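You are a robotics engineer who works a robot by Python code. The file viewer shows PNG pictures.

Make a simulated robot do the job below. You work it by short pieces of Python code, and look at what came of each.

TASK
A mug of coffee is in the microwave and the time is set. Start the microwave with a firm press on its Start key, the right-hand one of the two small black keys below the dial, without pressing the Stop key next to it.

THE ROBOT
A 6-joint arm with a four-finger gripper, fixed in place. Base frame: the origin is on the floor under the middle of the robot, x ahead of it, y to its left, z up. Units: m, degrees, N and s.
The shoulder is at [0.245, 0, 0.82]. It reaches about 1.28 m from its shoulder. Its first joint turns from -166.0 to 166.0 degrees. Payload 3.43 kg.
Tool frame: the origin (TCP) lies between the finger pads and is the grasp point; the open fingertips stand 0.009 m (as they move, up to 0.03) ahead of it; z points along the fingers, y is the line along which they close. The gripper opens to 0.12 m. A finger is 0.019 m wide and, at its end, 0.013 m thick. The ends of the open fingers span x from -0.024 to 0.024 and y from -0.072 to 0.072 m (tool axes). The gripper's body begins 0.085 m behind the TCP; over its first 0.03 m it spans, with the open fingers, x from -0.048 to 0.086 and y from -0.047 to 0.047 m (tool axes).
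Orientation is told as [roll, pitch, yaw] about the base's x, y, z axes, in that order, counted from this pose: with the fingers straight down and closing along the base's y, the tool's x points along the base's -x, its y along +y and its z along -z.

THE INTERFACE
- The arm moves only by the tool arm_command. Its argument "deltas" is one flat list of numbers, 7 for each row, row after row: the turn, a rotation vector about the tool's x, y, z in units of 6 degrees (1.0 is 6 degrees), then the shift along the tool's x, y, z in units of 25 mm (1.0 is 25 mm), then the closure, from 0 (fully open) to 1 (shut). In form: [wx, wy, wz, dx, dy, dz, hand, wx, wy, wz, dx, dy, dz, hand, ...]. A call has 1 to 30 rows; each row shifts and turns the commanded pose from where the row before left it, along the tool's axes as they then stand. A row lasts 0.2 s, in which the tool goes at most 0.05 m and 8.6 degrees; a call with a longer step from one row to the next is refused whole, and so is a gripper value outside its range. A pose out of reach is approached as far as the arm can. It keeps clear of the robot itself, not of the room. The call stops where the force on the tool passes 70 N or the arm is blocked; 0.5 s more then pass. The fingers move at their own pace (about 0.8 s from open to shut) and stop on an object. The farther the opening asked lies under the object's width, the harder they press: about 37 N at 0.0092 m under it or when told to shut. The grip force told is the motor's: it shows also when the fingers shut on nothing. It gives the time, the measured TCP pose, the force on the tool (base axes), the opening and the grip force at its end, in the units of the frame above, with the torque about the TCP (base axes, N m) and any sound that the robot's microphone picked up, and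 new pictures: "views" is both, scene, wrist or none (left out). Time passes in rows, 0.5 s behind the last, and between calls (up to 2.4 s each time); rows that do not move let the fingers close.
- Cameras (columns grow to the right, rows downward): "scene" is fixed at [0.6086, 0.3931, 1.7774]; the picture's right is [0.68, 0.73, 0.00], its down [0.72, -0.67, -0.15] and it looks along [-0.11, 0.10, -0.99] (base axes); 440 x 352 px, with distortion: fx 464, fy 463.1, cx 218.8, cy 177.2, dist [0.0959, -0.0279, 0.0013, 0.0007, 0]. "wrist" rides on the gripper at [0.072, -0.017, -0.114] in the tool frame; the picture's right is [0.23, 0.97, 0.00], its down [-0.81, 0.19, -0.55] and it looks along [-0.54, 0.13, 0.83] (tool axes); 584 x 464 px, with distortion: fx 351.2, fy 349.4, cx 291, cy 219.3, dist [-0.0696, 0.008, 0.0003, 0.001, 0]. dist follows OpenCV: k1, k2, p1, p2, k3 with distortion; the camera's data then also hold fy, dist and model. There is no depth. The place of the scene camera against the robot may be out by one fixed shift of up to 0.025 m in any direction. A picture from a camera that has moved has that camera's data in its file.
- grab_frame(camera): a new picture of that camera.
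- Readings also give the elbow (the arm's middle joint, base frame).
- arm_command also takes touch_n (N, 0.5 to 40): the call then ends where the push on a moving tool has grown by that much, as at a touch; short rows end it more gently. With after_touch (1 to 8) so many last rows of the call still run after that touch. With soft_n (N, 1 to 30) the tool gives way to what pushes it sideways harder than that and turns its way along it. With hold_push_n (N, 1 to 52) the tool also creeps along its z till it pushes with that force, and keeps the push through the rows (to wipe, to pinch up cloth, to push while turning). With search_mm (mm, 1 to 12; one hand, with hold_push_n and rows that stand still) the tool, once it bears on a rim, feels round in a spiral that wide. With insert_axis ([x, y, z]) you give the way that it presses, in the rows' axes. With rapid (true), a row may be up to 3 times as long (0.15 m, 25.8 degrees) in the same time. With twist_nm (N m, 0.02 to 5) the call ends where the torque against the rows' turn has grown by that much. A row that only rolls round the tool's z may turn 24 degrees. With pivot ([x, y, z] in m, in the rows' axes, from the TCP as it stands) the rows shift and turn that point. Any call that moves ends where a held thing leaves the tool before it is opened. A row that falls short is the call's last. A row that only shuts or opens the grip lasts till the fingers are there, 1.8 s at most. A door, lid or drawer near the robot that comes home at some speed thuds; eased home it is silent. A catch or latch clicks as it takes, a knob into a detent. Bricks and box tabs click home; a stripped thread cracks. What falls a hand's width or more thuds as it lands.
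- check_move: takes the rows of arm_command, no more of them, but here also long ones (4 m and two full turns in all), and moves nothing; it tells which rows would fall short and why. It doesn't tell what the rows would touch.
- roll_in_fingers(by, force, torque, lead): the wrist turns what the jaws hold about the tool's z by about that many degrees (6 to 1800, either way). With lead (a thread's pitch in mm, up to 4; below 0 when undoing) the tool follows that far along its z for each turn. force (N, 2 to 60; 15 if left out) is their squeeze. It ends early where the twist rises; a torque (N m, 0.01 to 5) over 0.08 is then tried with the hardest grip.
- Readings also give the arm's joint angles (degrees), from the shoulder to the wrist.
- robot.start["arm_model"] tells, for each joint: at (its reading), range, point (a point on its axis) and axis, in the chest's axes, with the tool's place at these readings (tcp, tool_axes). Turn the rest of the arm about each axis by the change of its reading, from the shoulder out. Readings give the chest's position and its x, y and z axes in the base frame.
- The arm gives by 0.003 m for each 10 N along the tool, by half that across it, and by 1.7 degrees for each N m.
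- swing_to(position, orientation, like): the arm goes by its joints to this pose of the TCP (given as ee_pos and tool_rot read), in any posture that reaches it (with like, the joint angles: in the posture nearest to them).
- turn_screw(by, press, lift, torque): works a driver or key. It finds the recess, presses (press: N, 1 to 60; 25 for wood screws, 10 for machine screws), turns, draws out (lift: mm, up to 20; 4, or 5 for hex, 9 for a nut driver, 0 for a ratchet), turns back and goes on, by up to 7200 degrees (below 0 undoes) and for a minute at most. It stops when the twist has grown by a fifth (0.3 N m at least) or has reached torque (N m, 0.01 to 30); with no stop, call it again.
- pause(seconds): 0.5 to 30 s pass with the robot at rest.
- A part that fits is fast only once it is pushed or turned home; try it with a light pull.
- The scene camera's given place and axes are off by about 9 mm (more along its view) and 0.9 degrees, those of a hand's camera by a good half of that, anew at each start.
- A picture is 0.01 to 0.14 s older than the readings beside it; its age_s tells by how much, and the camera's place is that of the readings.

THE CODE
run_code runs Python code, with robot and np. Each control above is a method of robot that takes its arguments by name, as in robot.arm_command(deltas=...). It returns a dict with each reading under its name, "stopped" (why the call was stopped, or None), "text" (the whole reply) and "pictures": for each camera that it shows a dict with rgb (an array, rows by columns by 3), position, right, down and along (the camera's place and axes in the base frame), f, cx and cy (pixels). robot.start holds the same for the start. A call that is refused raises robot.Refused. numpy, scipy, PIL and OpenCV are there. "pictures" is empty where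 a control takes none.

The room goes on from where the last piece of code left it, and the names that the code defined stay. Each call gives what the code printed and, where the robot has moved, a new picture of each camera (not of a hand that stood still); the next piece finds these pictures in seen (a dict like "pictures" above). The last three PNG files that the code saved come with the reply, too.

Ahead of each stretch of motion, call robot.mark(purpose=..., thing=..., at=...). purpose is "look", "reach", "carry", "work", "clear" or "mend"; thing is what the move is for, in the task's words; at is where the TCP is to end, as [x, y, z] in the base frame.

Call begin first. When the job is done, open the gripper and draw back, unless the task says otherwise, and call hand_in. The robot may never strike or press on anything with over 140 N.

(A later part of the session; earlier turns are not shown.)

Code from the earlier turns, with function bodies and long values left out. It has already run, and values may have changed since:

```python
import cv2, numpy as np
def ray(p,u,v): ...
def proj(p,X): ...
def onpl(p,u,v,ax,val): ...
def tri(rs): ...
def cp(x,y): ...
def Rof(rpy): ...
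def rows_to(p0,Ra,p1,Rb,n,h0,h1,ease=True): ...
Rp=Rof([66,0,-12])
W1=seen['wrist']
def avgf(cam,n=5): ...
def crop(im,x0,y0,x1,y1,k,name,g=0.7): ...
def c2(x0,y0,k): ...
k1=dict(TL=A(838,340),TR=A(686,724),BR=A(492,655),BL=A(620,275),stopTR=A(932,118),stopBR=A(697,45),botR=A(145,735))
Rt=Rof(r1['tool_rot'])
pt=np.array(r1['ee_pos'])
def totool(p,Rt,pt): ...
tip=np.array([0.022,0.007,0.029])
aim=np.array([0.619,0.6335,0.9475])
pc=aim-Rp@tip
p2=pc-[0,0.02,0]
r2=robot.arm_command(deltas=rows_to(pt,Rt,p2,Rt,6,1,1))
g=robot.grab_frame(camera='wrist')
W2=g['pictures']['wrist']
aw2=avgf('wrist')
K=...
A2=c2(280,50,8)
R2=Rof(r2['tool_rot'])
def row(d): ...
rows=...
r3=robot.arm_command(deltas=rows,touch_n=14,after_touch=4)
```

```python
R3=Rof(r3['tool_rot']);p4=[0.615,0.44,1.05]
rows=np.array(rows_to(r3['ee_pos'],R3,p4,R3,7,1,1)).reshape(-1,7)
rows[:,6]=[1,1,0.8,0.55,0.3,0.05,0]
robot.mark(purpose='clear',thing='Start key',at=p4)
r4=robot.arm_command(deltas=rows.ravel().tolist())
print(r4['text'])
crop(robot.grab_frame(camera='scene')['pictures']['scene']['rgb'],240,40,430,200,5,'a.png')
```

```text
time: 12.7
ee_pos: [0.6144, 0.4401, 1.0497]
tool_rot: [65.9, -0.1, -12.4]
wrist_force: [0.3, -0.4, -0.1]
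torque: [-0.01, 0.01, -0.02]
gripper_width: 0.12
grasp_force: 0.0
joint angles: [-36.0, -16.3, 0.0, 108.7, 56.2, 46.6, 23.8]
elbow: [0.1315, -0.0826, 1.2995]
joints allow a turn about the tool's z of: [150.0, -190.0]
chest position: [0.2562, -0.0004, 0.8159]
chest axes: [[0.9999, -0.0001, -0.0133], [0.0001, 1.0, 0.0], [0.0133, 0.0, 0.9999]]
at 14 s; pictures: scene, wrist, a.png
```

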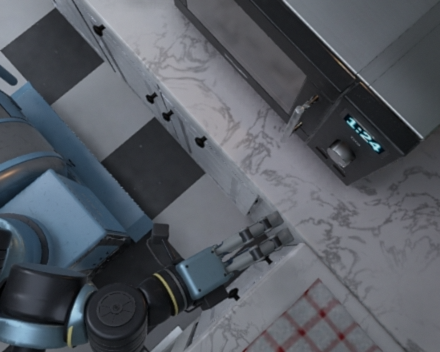

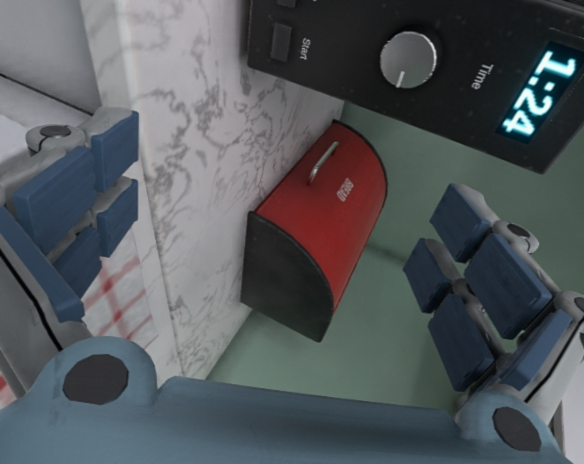

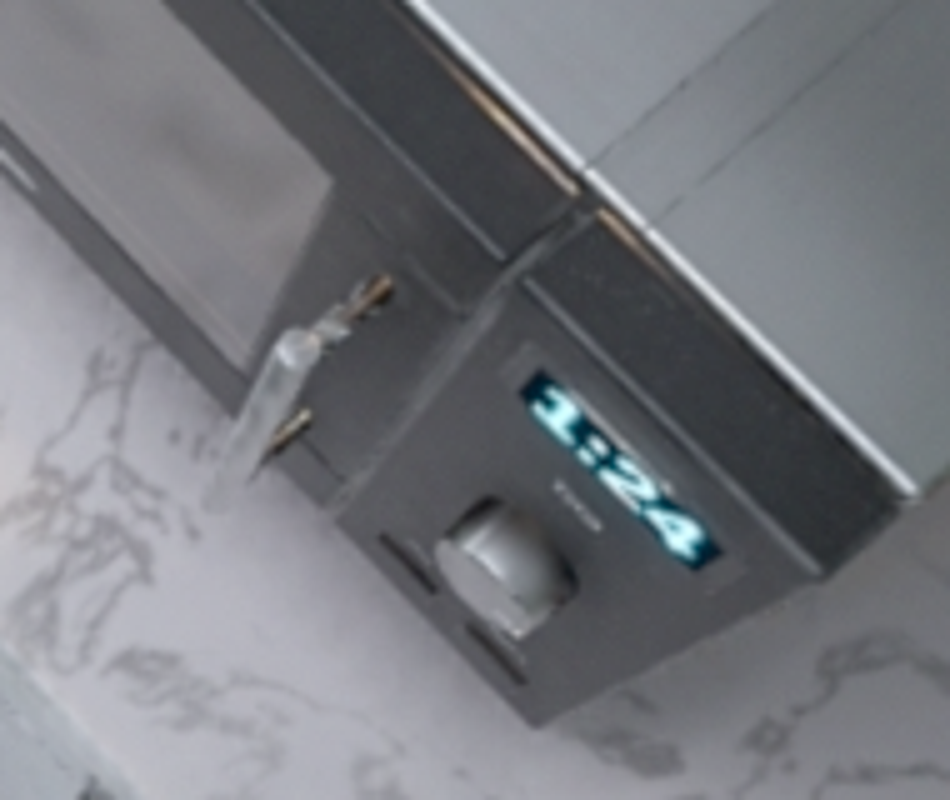

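Request:
hand_in()

```text
Handed in.
```

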